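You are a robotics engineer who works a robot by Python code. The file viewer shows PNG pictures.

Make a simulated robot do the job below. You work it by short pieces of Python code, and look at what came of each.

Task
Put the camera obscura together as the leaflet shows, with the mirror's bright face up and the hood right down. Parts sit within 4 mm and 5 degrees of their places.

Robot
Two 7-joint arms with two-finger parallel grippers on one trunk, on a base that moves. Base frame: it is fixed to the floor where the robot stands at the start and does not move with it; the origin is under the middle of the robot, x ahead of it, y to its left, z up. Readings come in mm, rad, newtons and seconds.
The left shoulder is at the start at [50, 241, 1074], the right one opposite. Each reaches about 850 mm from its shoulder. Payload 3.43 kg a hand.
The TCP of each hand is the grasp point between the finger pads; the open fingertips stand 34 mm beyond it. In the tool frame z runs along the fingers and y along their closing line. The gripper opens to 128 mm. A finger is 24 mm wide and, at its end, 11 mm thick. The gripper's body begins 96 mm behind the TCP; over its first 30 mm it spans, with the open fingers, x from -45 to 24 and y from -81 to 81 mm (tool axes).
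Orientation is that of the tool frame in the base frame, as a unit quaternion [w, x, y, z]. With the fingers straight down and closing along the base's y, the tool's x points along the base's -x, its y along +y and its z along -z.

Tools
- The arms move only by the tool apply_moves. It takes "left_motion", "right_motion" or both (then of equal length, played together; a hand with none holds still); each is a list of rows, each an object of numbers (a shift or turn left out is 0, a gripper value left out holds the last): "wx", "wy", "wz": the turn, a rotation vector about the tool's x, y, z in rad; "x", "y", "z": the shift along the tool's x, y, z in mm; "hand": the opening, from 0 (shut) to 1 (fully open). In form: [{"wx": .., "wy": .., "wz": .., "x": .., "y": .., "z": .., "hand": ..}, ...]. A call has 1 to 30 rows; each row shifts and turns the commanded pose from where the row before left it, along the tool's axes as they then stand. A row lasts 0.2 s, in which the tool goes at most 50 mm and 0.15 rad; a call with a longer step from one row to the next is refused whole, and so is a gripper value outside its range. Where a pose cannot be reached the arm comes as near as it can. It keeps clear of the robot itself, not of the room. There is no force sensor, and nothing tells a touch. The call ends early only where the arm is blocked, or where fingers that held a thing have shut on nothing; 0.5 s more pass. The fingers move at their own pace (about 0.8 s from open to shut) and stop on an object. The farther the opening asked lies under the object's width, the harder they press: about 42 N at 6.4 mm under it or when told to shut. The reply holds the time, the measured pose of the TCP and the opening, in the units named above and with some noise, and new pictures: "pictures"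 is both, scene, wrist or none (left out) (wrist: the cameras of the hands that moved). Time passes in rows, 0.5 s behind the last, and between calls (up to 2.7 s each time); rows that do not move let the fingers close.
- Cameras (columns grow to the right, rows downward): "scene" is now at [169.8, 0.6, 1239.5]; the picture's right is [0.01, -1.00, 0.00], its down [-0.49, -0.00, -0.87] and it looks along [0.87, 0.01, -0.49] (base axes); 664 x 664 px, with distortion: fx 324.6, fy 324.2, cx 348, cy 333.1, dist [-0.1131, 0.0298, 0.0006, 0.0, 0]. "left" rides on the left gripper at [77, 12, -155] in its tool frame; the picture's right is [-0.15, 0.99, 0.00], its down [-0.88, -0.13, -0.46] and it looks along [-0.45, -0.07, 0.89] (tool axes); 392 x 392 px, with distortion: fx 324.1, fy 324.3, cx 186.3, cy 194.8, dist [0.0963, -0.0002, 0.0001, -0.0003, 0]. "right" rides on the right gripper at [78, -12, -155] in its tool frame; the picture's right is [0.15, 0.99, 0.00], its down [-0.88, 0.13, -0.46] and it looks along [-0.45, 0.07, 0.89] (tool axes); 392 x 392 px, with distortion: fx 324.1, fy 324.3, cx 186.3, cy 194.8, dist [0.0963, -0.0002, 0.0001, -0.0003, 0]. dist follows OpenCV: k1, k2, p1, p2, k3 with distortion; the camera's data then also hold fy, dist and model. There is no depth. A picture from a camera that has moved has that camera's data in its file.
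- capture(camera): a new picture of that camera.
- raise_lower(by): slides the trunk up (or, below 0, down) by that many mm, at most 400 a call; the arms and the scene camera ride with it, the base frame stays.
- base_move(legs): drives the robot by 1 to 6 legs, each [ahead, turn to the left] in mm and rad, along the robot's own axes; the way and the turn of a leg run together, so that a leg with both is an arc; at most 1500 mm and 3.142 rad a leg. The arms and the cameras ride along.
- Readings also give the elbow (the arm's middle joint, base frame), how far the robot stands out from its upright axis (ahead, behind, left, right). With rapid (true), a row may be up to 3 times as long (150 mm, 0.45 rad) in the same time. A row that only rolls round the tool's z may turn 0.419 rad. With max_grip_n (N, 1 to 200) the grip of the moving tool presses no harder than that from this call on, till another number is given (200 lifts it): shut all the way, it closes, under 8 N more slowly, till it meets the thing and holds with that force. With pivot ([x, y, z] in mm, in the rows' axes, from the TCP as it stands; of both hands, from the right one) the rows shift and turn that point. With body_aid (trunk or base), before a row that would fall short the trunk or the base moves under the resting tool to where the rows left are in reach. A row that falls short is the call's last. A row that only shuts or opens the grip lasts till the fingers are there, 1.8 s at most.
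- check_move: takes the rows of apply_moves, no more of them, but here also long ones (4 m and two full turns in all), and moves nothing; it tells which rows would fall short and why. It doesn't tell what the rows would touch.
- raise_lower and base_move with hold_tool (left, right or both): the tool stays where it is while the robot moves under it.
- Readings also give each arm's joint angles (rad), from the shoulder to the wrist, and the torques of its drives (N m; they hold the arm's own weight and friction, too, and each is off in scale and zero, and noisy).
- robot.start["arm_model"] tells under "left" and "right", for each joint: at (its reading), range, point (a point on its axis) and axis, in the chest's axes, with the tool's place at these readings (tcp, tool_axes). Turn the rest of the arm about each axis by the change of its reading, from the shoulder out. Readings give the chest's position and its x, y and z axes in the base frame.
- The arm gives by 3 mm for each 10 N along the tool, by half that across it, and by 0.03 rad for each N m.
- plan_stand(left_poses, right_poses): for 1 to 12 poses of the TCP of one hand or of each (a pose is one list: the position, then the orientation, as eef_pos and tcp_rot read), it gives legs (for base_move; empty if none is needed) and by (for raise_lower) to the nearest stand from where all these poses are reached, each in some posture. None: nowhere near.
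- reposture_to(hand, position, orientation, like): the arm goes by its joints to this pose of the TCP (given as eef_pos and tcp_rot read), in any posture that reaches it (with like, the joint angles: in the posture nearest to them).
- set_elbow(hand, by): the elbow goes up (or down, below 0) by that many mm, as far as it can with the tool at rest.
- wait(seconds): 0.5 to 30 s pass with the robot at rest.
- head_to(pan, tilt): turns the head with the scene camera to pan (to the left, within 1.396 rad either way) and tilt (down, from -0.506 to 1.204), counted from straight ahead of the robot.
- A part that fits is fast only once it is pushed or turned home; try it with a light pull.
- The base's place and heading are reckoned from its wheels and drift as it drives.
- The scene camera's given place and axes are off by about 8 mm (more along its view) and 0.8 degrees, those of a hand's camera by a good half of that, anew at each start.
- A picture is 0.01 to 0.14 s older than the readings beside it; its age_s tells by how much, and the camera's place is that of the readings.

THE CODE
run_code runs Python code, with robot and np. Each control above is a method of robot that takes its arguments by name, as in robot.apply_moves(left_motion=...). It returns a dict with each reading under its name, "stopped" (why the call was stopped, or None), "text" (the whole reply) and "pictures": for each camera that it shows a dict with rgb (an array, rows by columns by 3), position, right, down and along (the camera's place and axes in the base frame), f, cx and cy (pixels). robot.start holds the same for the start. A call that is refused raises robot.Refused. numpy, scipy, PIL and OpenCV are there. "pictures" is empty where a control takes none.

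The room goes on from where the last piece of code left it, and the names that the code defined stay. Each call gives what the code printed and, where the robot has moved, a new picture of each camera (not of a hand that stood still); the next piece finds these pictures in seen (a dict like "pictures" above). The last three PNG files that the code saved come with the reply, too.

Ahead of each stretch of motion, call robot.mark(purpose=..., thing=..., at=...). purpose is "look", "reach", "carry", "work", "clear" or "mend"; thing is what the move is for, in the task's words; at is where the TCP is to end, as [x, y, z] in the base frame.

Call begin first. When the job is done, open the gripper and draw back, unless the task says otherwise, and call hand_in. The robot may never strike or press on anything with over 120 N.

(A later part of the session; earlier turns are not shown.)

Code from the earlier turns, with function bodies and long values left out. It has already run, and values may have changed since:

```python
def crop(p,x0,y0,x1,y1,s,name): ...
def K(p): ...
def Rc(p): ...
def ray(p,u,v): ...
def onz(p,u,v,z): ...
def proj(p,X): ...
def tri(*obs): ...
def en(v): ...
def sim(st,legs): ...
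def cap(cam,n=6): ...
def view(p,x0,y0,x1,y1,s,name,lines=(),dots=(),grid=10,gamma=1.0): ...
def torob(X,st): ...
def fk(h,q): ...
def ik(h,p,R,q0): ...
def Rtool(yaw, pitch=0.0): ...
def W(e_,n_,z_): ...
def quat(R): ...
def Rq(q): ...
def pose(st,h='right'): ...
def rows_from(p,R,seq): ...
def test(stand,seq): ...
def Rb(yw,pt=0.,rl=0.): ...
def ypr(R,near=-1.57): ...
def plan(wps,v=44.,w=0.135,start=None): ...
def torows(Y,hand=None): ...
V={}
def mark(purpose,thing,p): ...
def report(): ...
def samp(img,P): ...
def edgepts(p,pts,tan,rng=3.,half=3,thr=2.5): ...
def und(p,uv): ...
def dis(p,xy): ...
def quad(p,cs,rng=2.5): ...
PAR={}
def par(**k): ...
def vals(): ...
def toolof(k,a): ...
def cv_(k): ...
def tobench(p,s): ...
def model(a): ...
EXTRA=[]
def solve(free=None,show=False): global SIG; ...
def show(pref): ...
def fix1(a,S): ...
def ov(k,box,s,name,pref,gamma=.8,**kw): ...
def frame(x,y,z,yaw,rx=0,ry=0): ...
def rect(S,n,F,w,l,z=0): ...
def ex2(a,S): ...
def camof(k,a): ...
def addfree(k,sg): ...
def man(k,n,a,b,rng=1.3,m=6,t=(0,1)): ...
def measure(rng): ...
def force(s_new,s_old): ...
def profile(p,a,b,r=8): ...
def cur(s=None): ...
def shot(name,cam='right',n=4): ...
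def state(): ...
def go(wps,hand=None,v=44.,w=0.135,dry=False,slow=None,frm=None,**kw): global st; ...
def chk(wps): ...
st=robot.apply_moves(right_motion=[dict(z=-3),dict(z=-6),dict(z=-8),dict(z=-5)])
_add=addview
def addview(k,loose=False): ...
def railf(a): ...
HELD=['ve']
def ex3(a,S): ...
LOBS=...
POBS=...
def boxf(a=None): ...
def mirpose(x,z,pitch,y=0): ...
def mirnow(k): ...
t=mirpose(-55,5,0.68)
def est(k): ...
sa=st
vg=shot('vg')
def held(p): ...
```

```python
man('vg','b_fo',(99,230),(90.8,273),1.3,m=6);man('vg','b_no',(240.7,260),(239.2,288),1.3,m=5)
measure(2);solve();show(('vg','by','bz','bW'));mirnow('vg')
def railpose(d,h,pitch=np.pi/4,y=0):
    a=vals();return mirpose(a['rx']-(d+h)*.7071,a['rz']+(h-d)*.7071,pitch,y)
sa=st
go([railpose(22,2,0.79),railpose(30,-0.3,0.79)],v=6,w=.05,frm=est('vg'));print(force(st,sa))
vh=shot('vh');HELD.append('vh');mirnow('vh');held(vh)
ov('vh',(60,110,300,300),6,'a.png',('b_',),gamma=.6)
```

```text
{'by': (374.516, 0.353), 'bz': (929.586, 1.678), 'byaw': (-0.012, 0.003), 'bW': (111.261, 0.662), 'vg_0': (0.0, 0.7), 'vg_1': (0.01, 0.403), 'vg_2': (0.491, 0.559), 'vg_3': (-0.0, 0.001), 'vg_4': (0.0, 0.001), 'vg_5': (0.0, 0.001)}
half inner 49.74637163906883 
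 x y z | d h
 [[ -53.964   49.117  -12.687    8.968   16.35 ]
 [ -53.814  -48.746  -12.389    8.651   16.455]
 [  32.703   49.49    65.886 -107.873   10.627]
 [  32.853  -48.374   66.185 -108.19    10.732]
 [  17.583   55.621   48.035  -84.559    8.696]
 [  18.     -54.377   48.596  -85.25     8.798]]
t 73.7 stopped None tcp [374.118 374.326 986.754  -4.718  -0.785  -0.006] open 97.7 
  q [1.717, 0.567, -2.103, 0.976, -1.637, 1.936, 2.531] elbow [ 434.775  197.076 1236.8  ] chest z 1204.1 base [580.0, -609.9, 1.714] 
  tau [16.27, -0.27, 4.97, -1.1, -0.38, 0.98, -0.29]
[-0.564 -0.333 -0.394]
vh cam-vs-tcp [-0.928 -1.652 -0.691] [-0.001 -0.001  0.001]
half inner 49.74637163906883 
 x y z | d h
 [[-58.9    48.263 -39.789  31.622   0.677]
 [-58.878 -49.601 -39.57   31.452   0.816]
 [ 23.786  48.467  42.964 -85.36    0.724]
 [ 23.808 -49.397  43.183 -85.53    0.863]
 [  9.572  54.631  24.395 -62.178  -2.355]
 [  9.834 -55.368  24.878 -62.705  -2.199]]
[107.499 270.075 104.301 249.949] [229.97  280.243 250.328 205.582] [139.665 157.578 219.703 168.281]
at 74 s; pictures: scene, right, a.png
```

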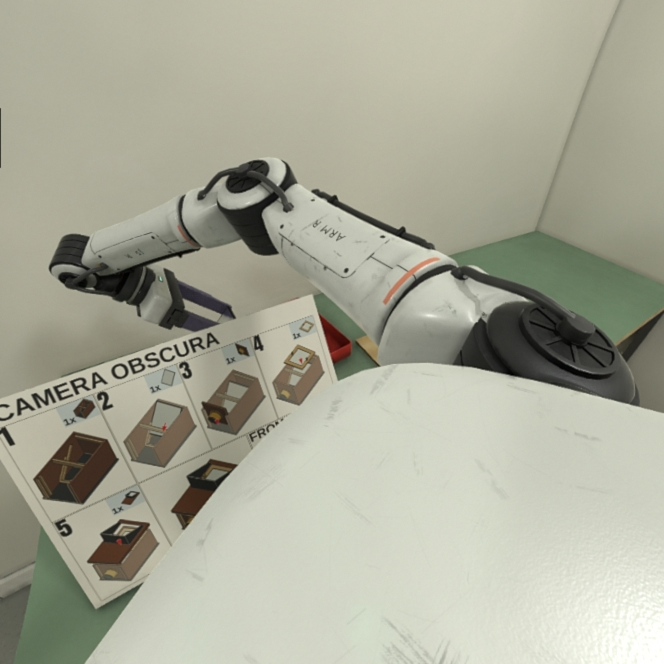

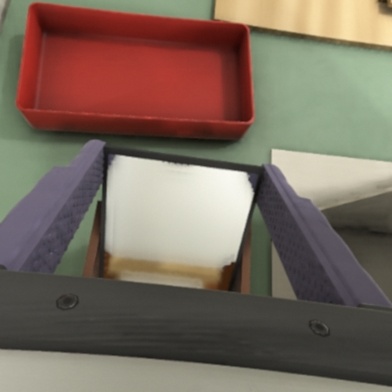

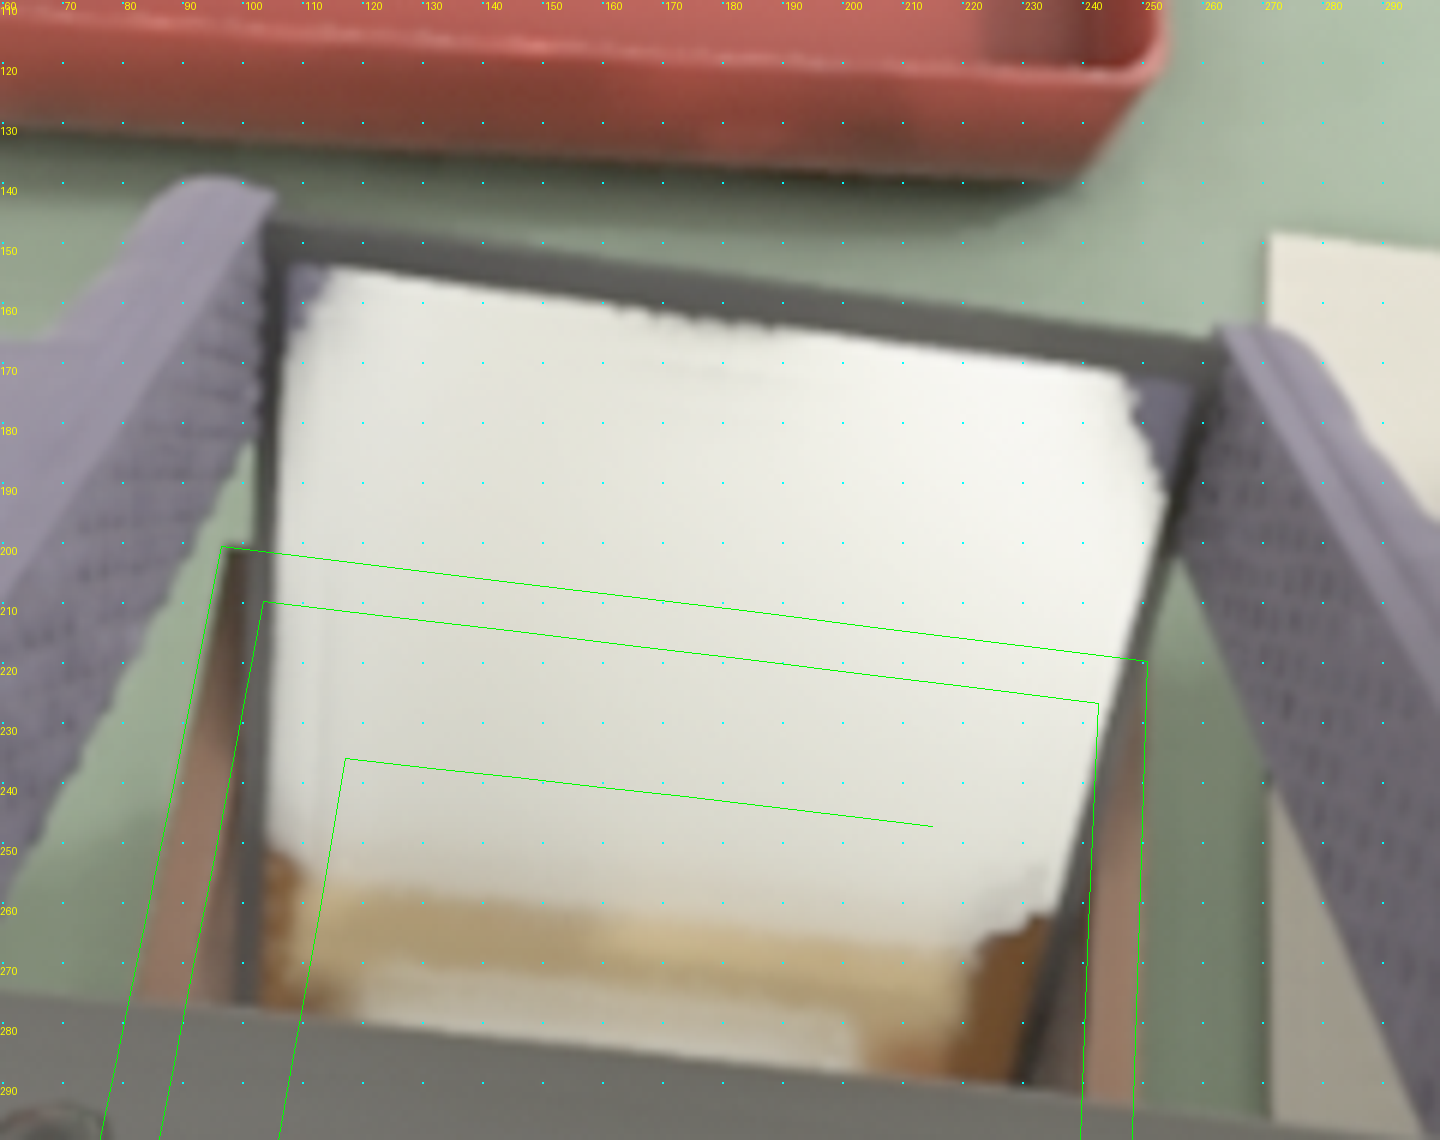

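```python
man('vh','b_fo',(96,205),(81.8,272),1.5);man('vh','b_no',(250.3,232),(248.7,289),1.5);man('vh','b_fi',(95.5,250),(91,273),1.5,m=3);man('vh','b_ni',(240.8,262),(240,288),1.5,m=3)
POBS+=[('vh','b_fo_end',96.6,200.2)]
EXTRA.append(lambda a,S:S.update(b_fo_end=S['b_fo'][1:],b_no_end=S['b_no'][1:]))
measure(2);solve();show(('vh','by','bz','bW','mt'));mirnow('vh')
sa=st
go([railpose(36,-1,0.79),railpose(48,-1,0.787)],v=5,w=.05,frm=est('vh'));print(force(st,sa))
vi=shot('vi');HELD.append('vi');mirnow('vi');held(vi)
ov('vi',(60,110,300,300),6,'a.png',('b_','hvio'),gamma=.6)
```

```text
{'by': (374.451, 0.322), 'bz': (929.703, 1.496), 'byaw': (-0.013, 0.002), 'bW': (111.317, 0.616), 'mt': (5.018, 0.567), 'vh_0': (-0.145, 0.536), 'vh_1': (0.314, 0.347), 'vh_2': (0.057, 0.484), 'vh_3': (0.0, 0.001), 'vh_4': (0.0, 0.001), 'vh_5': (-0.0, 0.001)}
half inner 49.76667022339814 
 x y z | d h
 [[-59.217  48.67  -39.654  31.732   1.005]
 [-59.196 -49.201 -39.446  31.57    1.138]
 [ 23.48   48.863  43.099 -85.257   1.045]
 [ 23.5   -49.007  43.307 -85.419   1.178]
 [  9.361  55.009  24.338 -62.008  -2.237]
 [  9.627 -54.99   24.815 -62.534  -2.088]]
t 75.0 stopped None tcp [365.059 373.227 974.796  -4.723  -0.789   0.001] open 97.7 
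  q [1.684, 0.532, -2.1, 0.935, -1.637, 1.923, 2.539] elbow [ 427.707  195.987 1225.6  ] chest z 1204.1 base [580.0, -609.9, 1.714] 
  tau [15.53, -0.25, 4.45, -1.27, -0.41, 1.02, -0.29]
[-1.1    0.019  0.889]
vi cam-vs-tcp [-1.259 -1.234  0.191] [-0.001 -0.002  0.002]
half inner 49.76667022339814 
 x y z | d h
 [[-67.748  47.655 -51.613  46.22   -1.418]
 [-67.707 -50.215 -51.931  46.416  -1.672]
 [ 14.628  47.419  31.459 -70.768  -0.926]
 [ 14.669 -50.451  31.141 -70.572  -1.18 ]
 [  0.58   53.663  12.677 -47.554  -4.273]
 [  0.868 -56.336  12.564 -47.677  -4.557]]
[103.401 269.952 108.999 250.09 ] [229.97  280.243 250.328 205.582] [139.665 157.578 219.703 168.281]
at 75 s; pictures: scene, right, a.png
```

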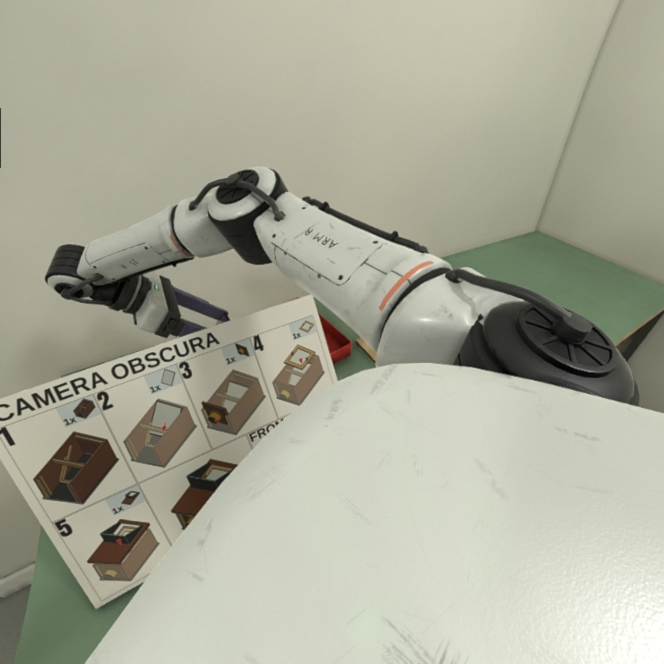

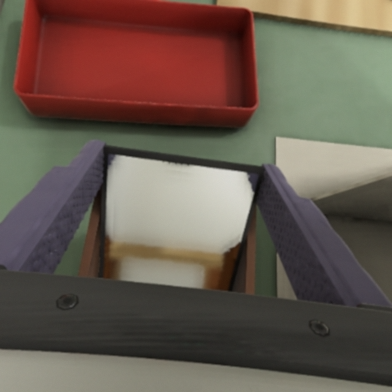

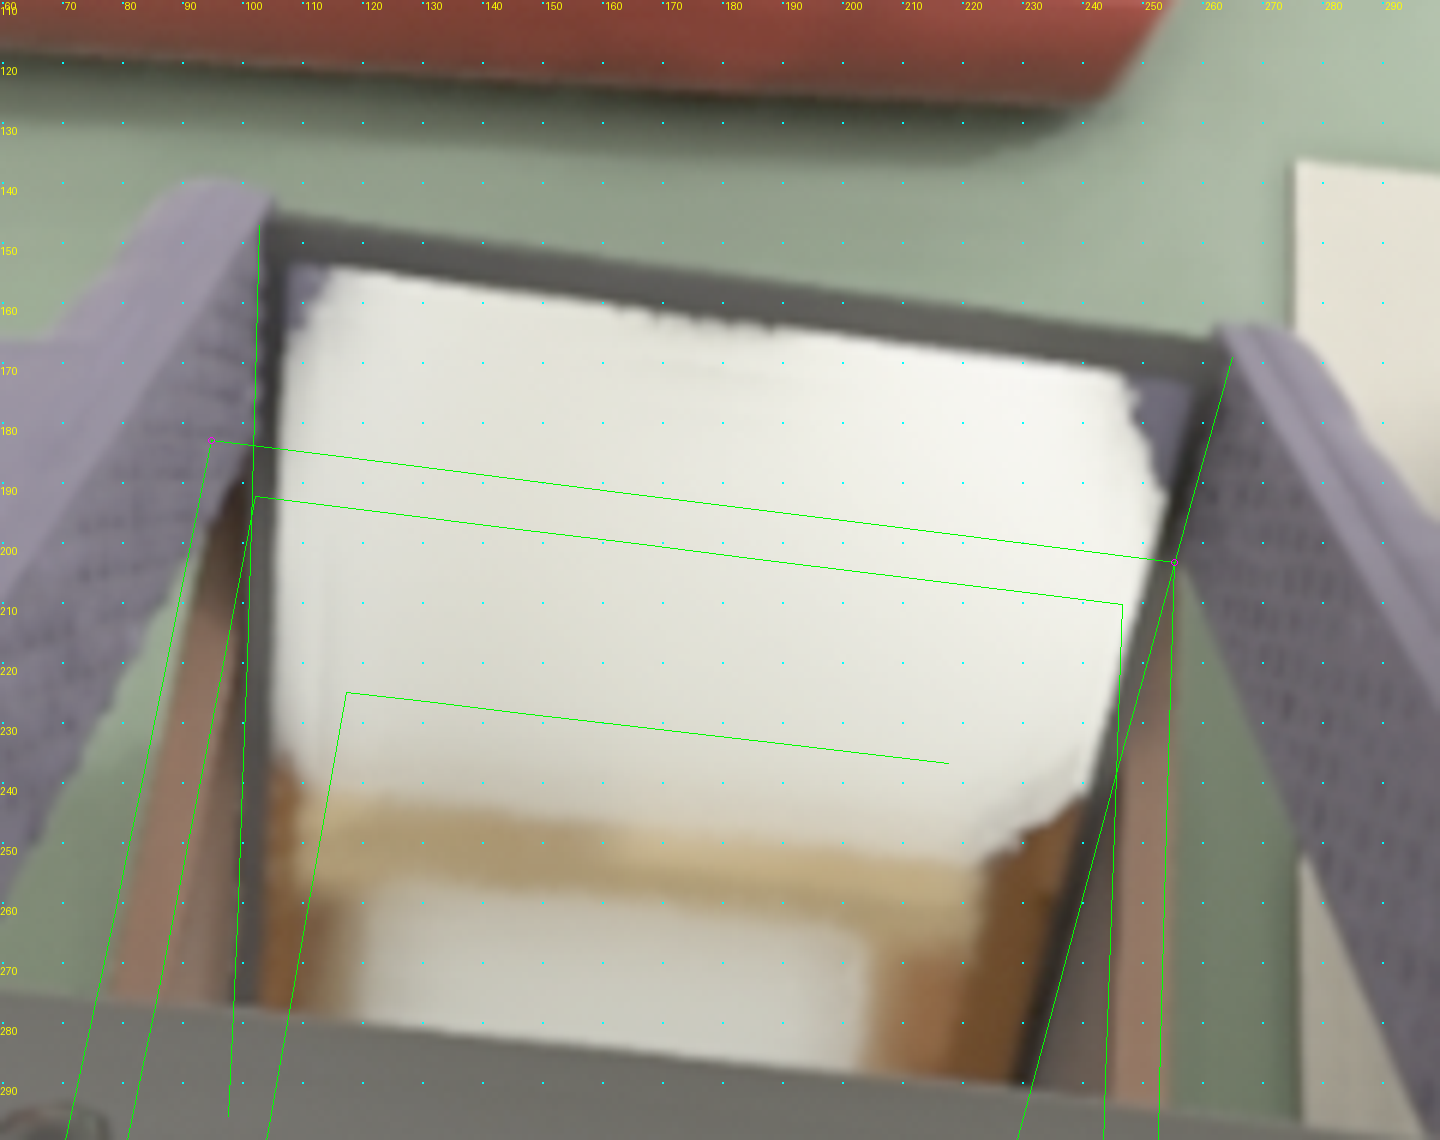

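```python
man('vi','b_fo',(90,210),(77.5,271),1.5);man('vi','b_no',(256,222),(254.3,290),1.5);man('vi','b_fi',(95,232),(87,273),1.5,m=4);man('vi','b_ni',(246.3,245),(245.3,288),1.5,m=4)
measure(2);solve();show(('vi','by','bz','bW','mt'));mirnow('vi')
sb=st
st=robot.apply_moves(right_motion=[dict(x=-4),dict(x=-5),dict(x=-4),dict(x=-2)]);report();print(force(st,sb))
vj=shot('vj');HELD.append('vj');mirnow('vj');held(vj)
ov('vj',(60,110,300,300),6,'a.png',('b_',),gamma=.6)
```

```text
{'by': (374.329, 0.305), 'bz': (929.813, 1.39), 'byaw': (-0.013, 0.002), 'bW': (111.249, 0.585), 'mt': (5.019, 0.567), 'vi_0': (0.008, 0.7), 'vi_1': (0.734, 0.322), 'vi_2': (0.068, 0.446), 'vi_3': (0.0, 0.001), 'vi_4': (-0.0, 0.001), 'vi_5': (0.0, 0.001)}
half inner 49.75982196971044 
 x y z | d h
 [[-67.715  48.539 -51.64   46.221  -1.43 ]
 [-67.677 -49.329 -51.975  46.431  -1.694]
 [ 14.656  48.287  31.434 -70.765  -0.933]
 [ 14.694 -49.582  31.1   -70.556  -1.196]
 [  0.612  54.523  12.643 -47.547  -4.29 ]
 [  0.9   -55.476  12.516 -47.662  -4.583]]
t 75.9 stopped None tcp [353.322 373.847 963.797  -4.724  -0.791   0.003] open 97.7 
  q [1.653, 0.489, -2.096, 0.876, -1.635, 1.911, 2.531] elbow [ 411.715  194.26  1217.6  ] chest z 1204.1 base [580.0, -609.9, 1.714] 
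  tau [15.76, -0.14, 4.26, -1.61, -0.33, 0.92, -0.34]
[ 0.071 -0.147  0.371]
vj cam-vs-tcp [-0.764  0.58  -1.005] [ 0.003 -0.002  0.003]
half inner 49.75982196971044 
 x y z | d h
 [[-79.239  48.338 -62.796  62.258  -1.171]
 [-79.19  -49.531 -63.197  62.506  -1.489]
 [  2.939  48.038  20.469 -54.727  -0.401]
 [  2.988 -49.831  20.069 -54.479  -0.719]
 [-11.062  54.285   1.65  -31.52   -3.809]
 [-10.761 -55.714   1.449 -31.591  -4.163]]
[102.801 269.934 104.101 249.943] [230.164 280.291 250.328 205.582] [139.665 157.578 219.703 168.281]
at 76 s; pictures: scene, right, a.png
```

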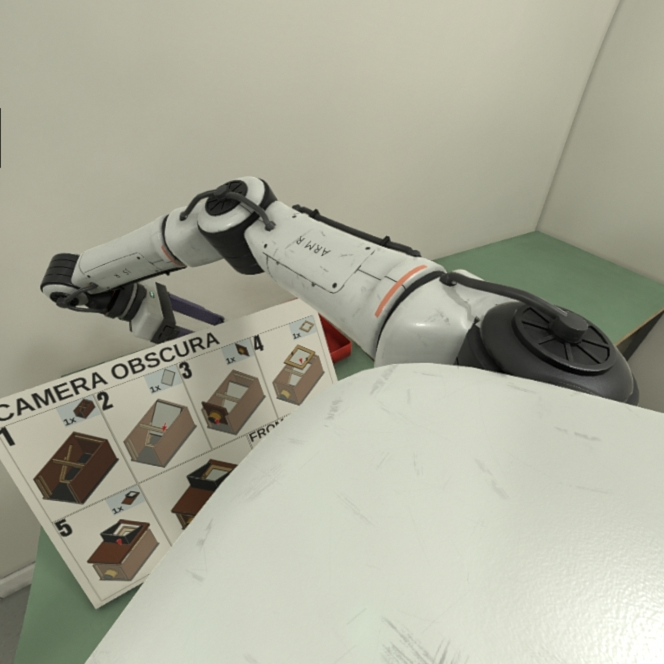

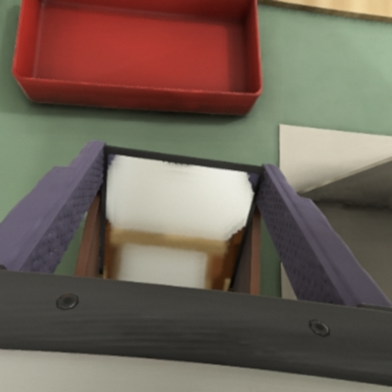

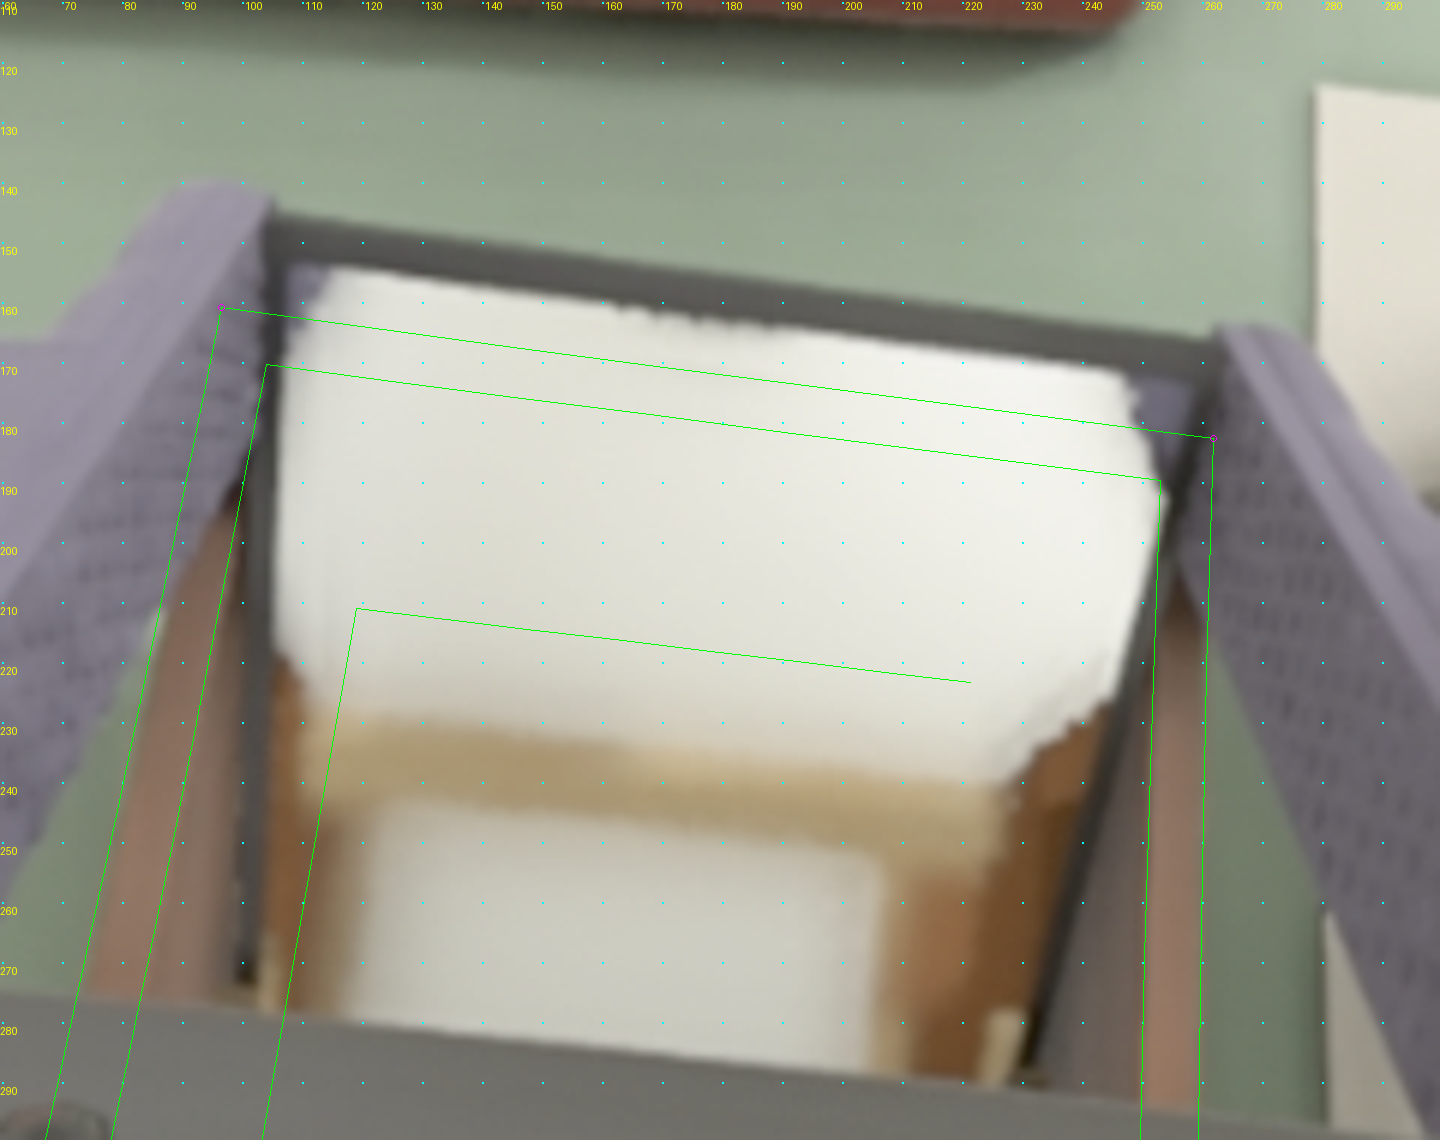

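```python
mark("clear","mirror",state())
st=robot.apply_moves(right_motion=[dict(hand=0.84)]);report()
vk=shot('vk')
def mirlines(d0):
    a=vals();G=railf(a);b=(a['mL']-a['ml'])/2;w=a['mw']/2;W_=a['mW']/2
    return [G((d0+b,-w,4),(d0+b,w,4),(d0+a['mL']-b,w,4),(d0+a['mL']-b,-w,4),(d0+b,-w,4))]
ov('vk',(60,110,300,300),6,'a.png',('b_','r_top'),gamma=.6,lines=mirlines(vals()['rL']-117))
```

```text
t 76.7 stopped None tcp [353.178 373.715 963.747  -4.724  -0.791   0.003] open 107.7 
  q [1.653, 0.487, -2.096, 0.874, -1.635, 1.911, 2.531] elbow [ 411.715  194.26  1217.6  ] chest z 1204.1 base [580.0, -609.9, 1.714] 
  tau [16.19, 1.05, 4.17, -1.54, -0.29, 0.88, -0.3]
vk cam-vs-tcp [-0.801  0.685 -0.905] [ 0.    -0.003  0.002]
at 77 s; pictures: scene, right, a.png
```

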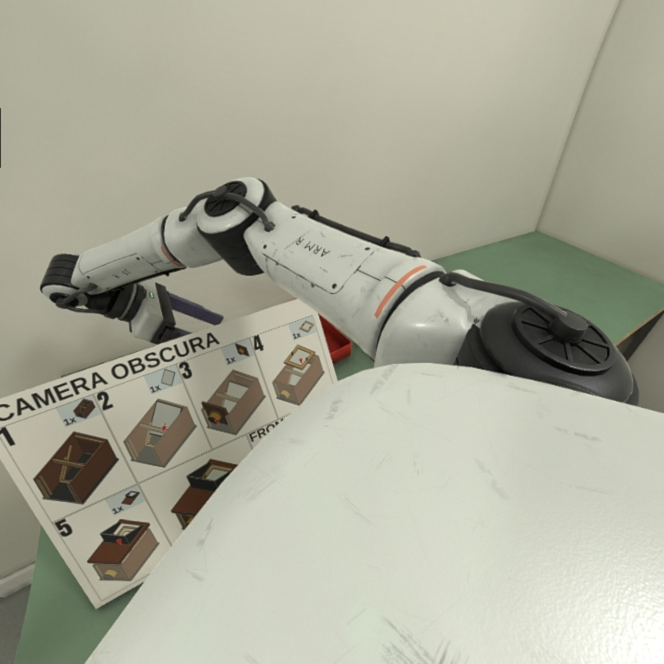

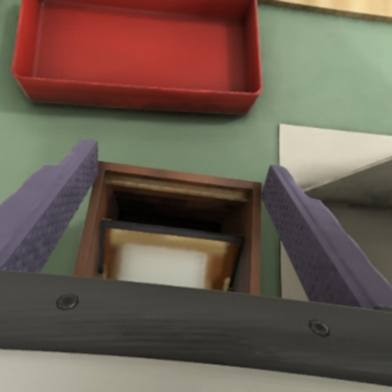

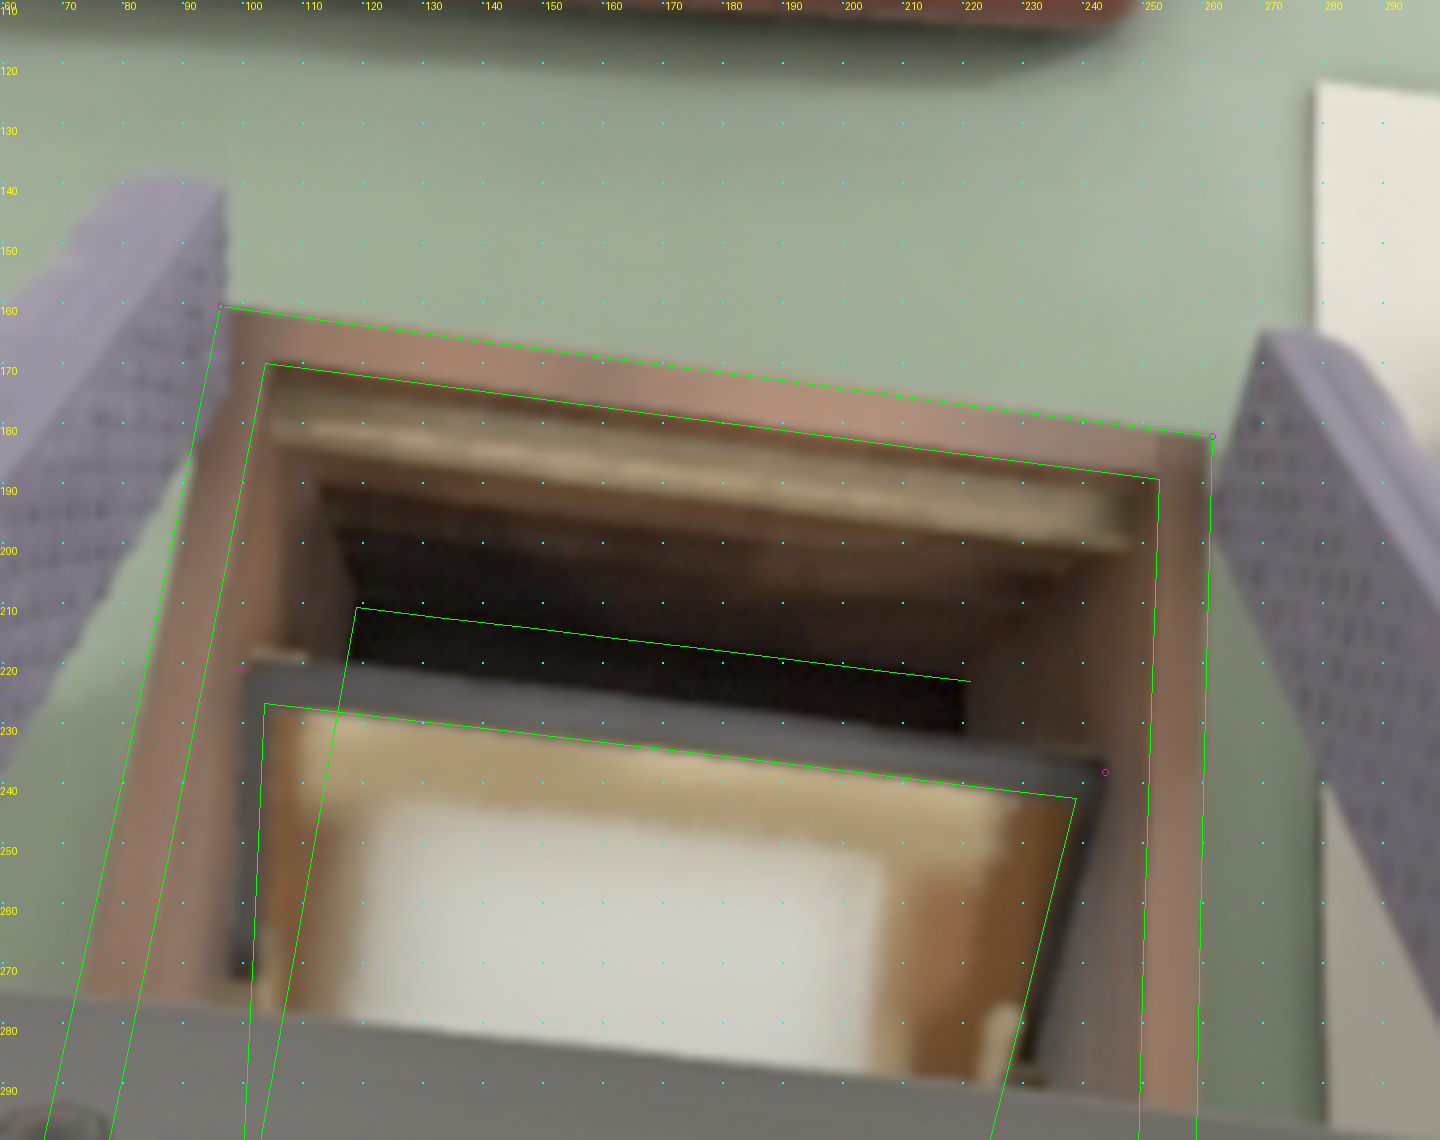

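```python
LOBS+=[('vk','b_ro',.1,.9),('vk','b_ri',.1,.9),('vk','b_fo',.68,.88),('vk','b_no',.66,.85),('vk','b_ni',.68,.92)]
mark("clear","mirror",(325,378,1030))
go([(345,375,1000,-4.68,-.6),(325,378,1030,-4.35,-.1)],hand=1.0)
vl=shot('vl')
ov('vl',(70,0,310,300),4.5,'a.png',('b_','post','r_s'),gamma=.7,lines=mirlines(vals()['rL']-117))
```

```text
t 78.8 stopped None tcp [ 326.537  378.204 1030.706   -4.345   -0.099   -0.004] open 128.1 
  q [1.854, 0.915, -1.831, 1.272, -1.475, 1.651, 2.187] elbow [ 547.782  191.08  1254.1  ] chest z 1204.1 base [580.0, -609.9, 1.714] 
  tau [13.17, -1.59, 7.07, 0.05, -0.05, 0.17, -0.28]
vl cam-vs-tcp [-1.799  0.18   1.611] [-0.002 -0.001 -0.001]
at 79 s; pictures: scene, right, a.png
```

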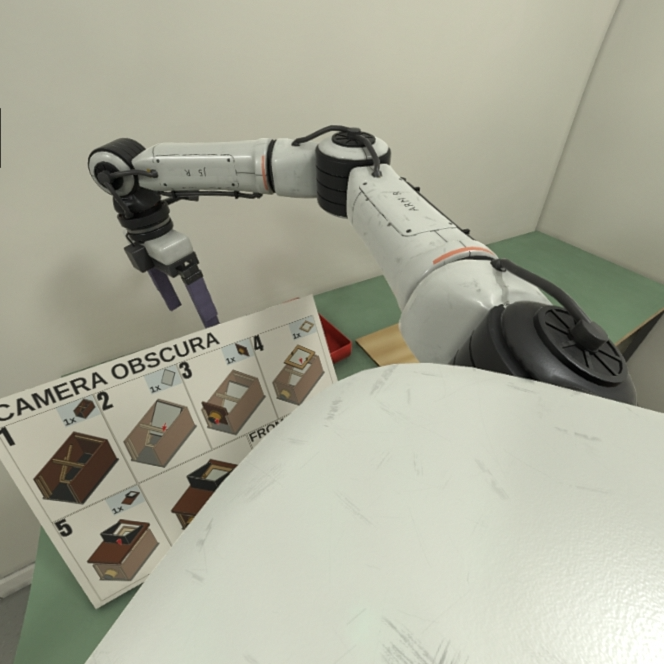

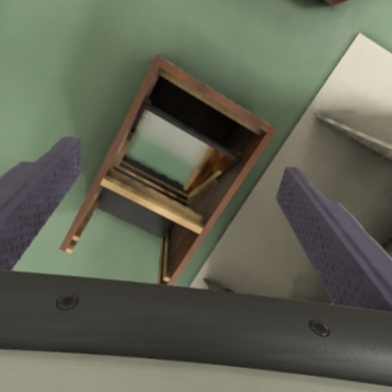

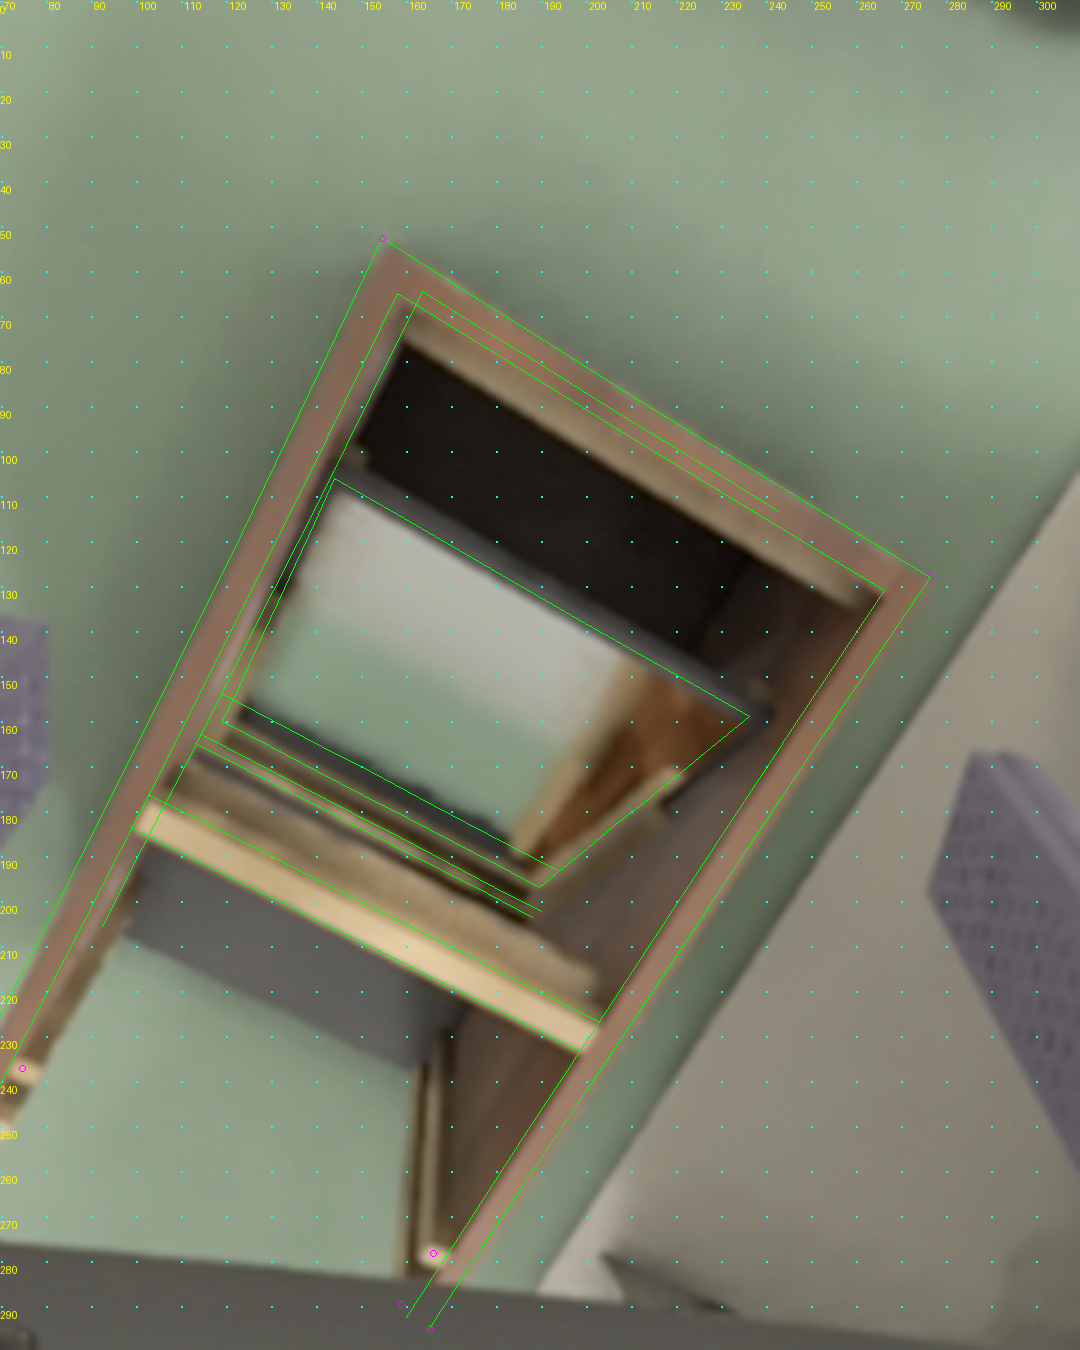

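```python
LOBS+=[('vl','b_ro',.1,.9),('vl','b_fo',.1,.9),('vl','b_no',.15,.9),('vl','b_cf',.1,.9),('vl','b_cr',.1,.9),('vl','b_ni',.5,.9),('vl','l_r1',.1,.9),('vl','l_f1',.1,.9),('v2','l_r0',.1,.9),('v2','l_f1',.1,.7),('ve','l_r1',.15,.85),('vk','l_r0',.15,.85)]
POBS+=[('vl','post2f',75.2,238),('vl','post2n',166,278.8)]
measure(2);solve(show=True);show(('b','p','l','c'))
view(vl,50,215,110,265,18,'a.png',gamma=.7,dots=[]);view(V['v1'],240,80,290,195,12,'b.png',gamma=.7)
view(V['v8'],280,220,392,320,11,'c.png',gamma=.55)
c2=cv_('s2');c8=cv_('v8')
print('lens bottom W',tri((c2,525.5,348.5),(c8,296,246)),onz(c2,525.5,348.5,827),onz(c8,296,246,827))
print([onz(c2,*q,929) for q in [(546,316),(590.5,316.3)]])
```

```text
rms 0.30520063189445495 [('ve', 'b_ri', [0.1, 0.1, -0.6, -0.5, -0.8, -1.0, -0.8, -0.7]), ('vl', 'b_cr', [-1.0, -1.0, -1.1, -1.2, -1.3, -1.2, -1.3, -1.4]), ('vl', 'l_f1', [-0.7, 1.2, 1.2, 1.2, 1.1, 0.9, 1.1, 0.9]), ('ve', 'l_r1', [0.9, 1.0, 0.9, 1.0, 0.9, 1.0, 0.9, 0.9]), ('v5', 'miE', [0.0, -0.1, -0.1, -0.0, -0.0, 2.6]), ('v1', 'r_up', [0.9, 0.8]), ('v1', 'r_up', [0.8, 0.9]), ('v1', 'r_top', [-0.9, 0.3])]
{'cx': (2.836, 0.561), 'cy': (1.584, 0.452), 'cz': (-2.509, 0.922), 'ca': (-0.005, 0.002), 'cb': (0.004, 0.002), 'cc': (0.007, 0.002), 'bx': (380.223, 0.44), 'by': (374.225, 0.273), 'bz': (930.075, 1.125), 'byaw': (-0.013, 0.002), 'bL': (189.576, 0.942), 'bW': (111.109, 0.534), 'bt': (5.785, 0.062), 'bf': (-114.32, 0.525), 'br': (-106.606, 0.492), 'bH': (103.713, 0.976), 'p1': (4.918, 1.112), 'p2': (14.326, 2.214), 'p3': (20.326, 2.214), 'pw': (5.598, 0.49), 'lz': (8.182, 0.297), 'lw': (6.51, 0.118)}
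lens bottom W (array([888.72 , 100.251, 826.64 ]), [0.5, 0.5]) [887.819  99.761 827.   ] [889.049 100.257 827.   ]
[array([886.745,  94.648, 929.   ]), array([985.642,  91.131, 929.   ])]
at 79 s; pictures: a.png, b.png, c.png
```

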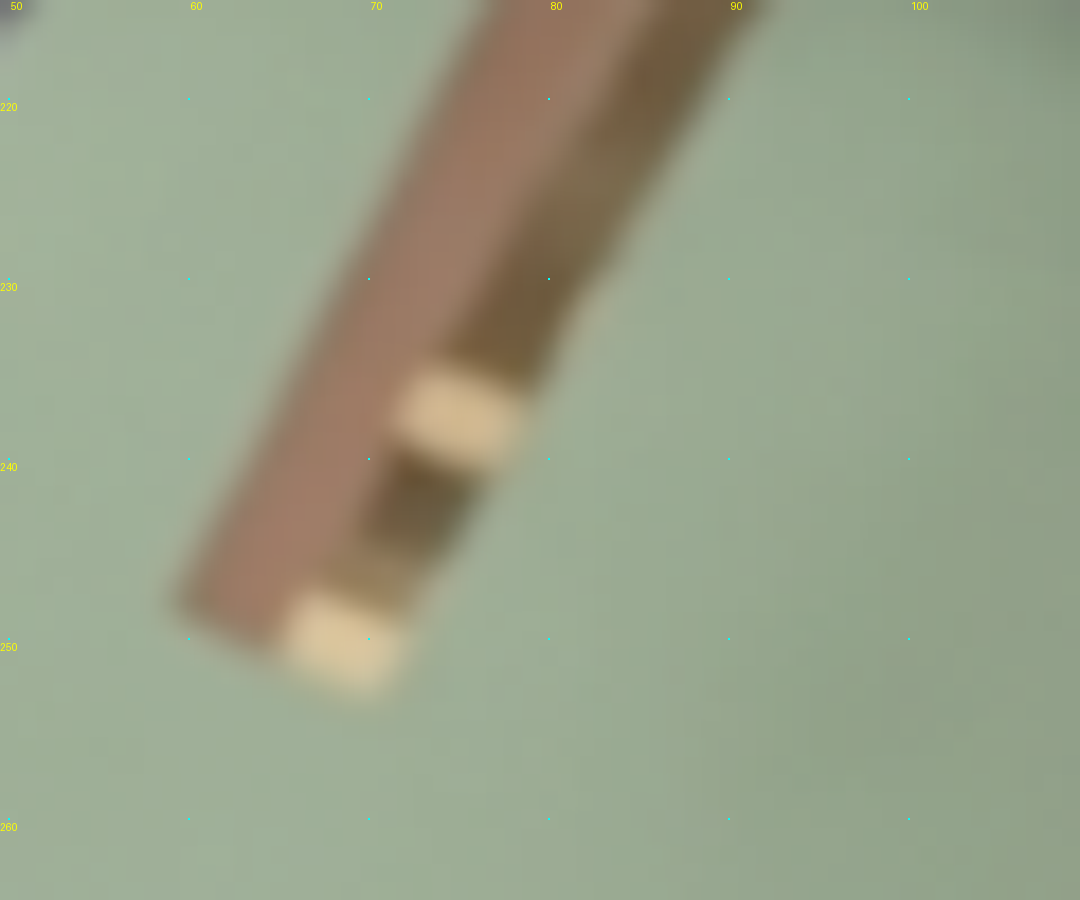

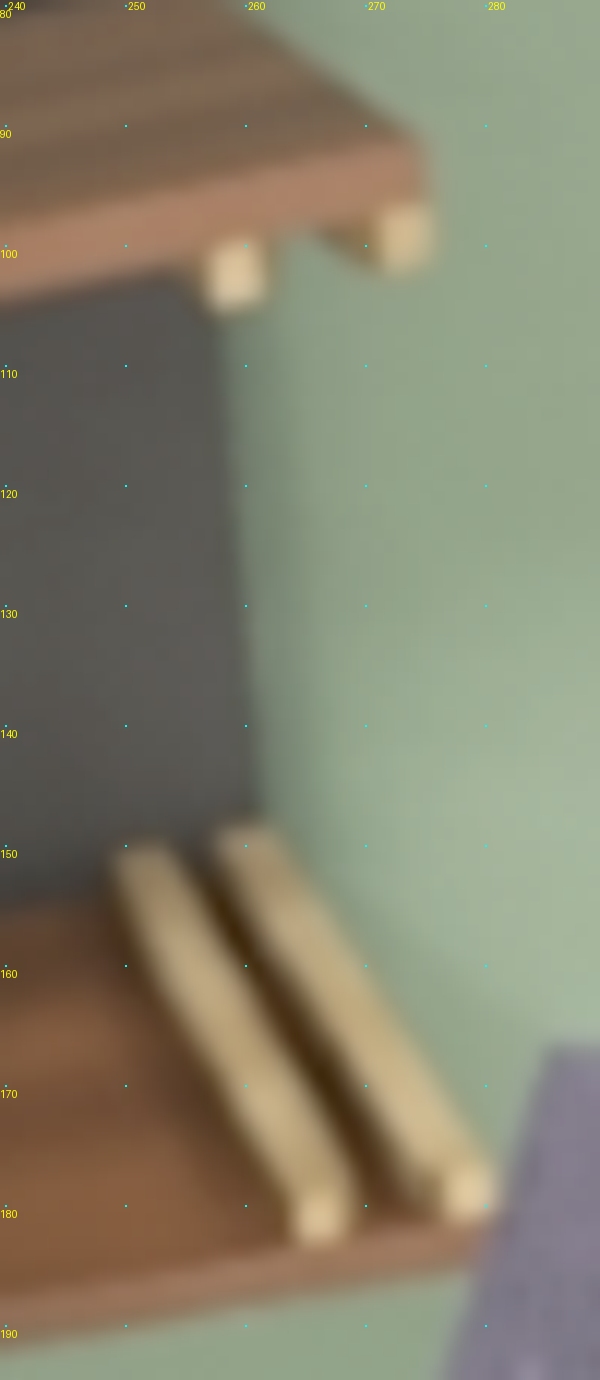

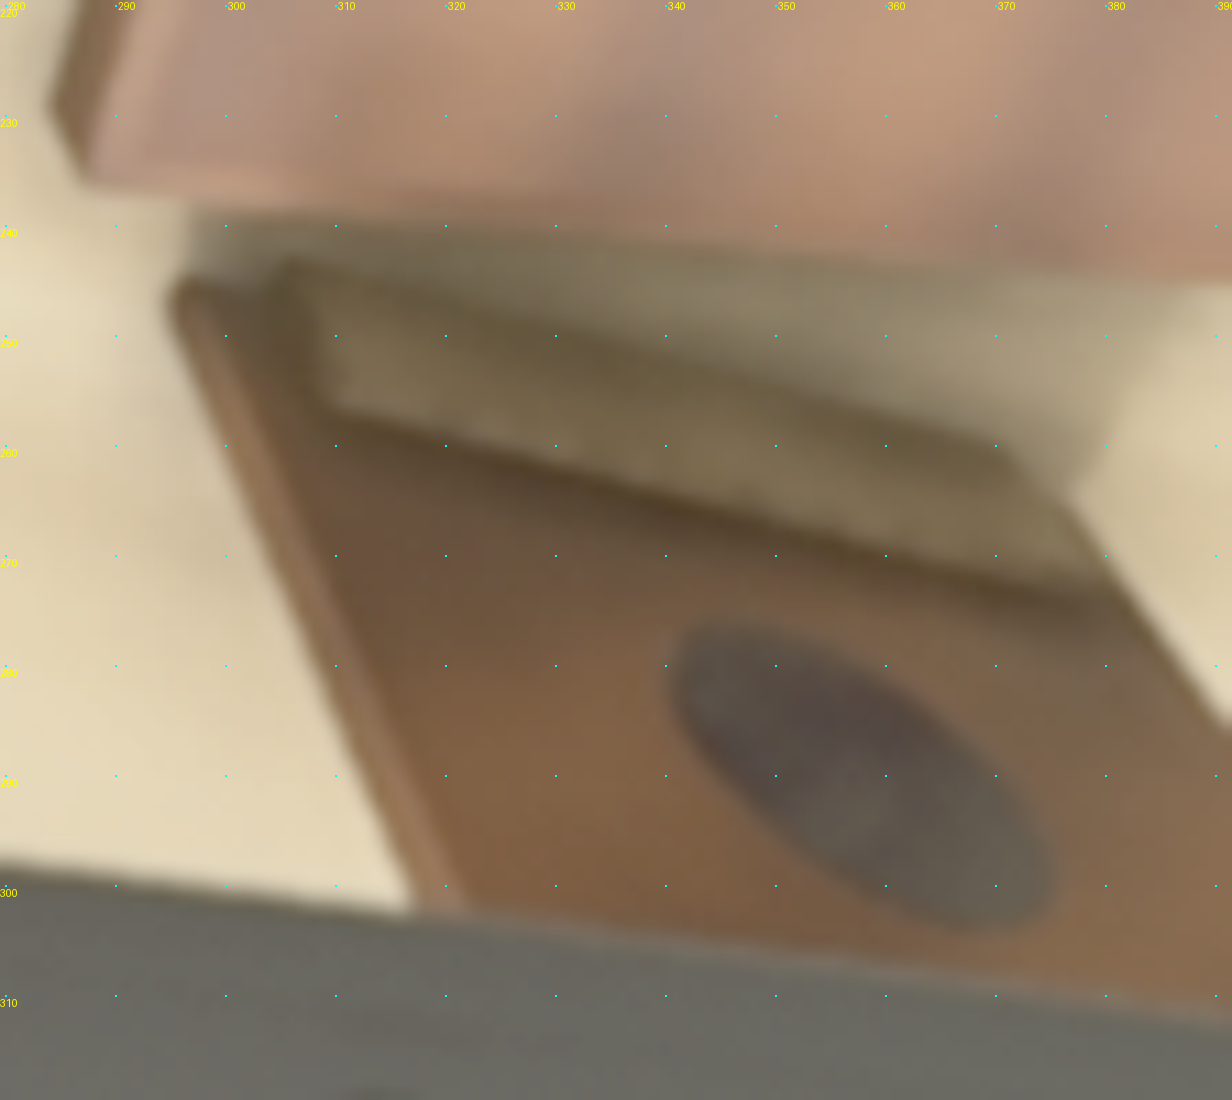

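```python
LOBS[:]=[o for o in LOBS if o[:2] not in (('vl','b_cr'),('vl','l_f1'),('ve','l_r1'),('ve','b_ri'))]
POBS+=[('vl','post1f',68.5,250.4)]
measure(2);solve()
mark("reach","lens board",(936,94,945))
go([(620,320,1015,-3.1,0),(900,120,1005,-1.8,0),(936,95,990,-np.pi/2-0.03,0)],hand=0.5,w=.14)
vm=shot('vm')
view(cv_('vm'),110,30,270,290,5,'a.png',gamma=.7,lines=[[(887,94.6,929),(985.6,91,929)]])
```

```text
t 83.7 stopped None tcp [935.07   94.108 990.087  -1.604   0.002  -0.007] open 64.4 
  q [1.593, 2.468, -1.484, 1.358, -1.609, 1.66, -2.002] elbow [ 782.734 -166.071 1198.2  ] chest z 1200.7 base [580.0, -609.9, 1.714] 
  tau [-8.26, 0.21, 7.4, 0.67, 0.06, 0.11, -0.31]
vm cam-vs-tcp [-0.143 -0.304 -0.625] [0.001 0.001 0.002]
at 84 s; pictures: scene, right, a.png
```

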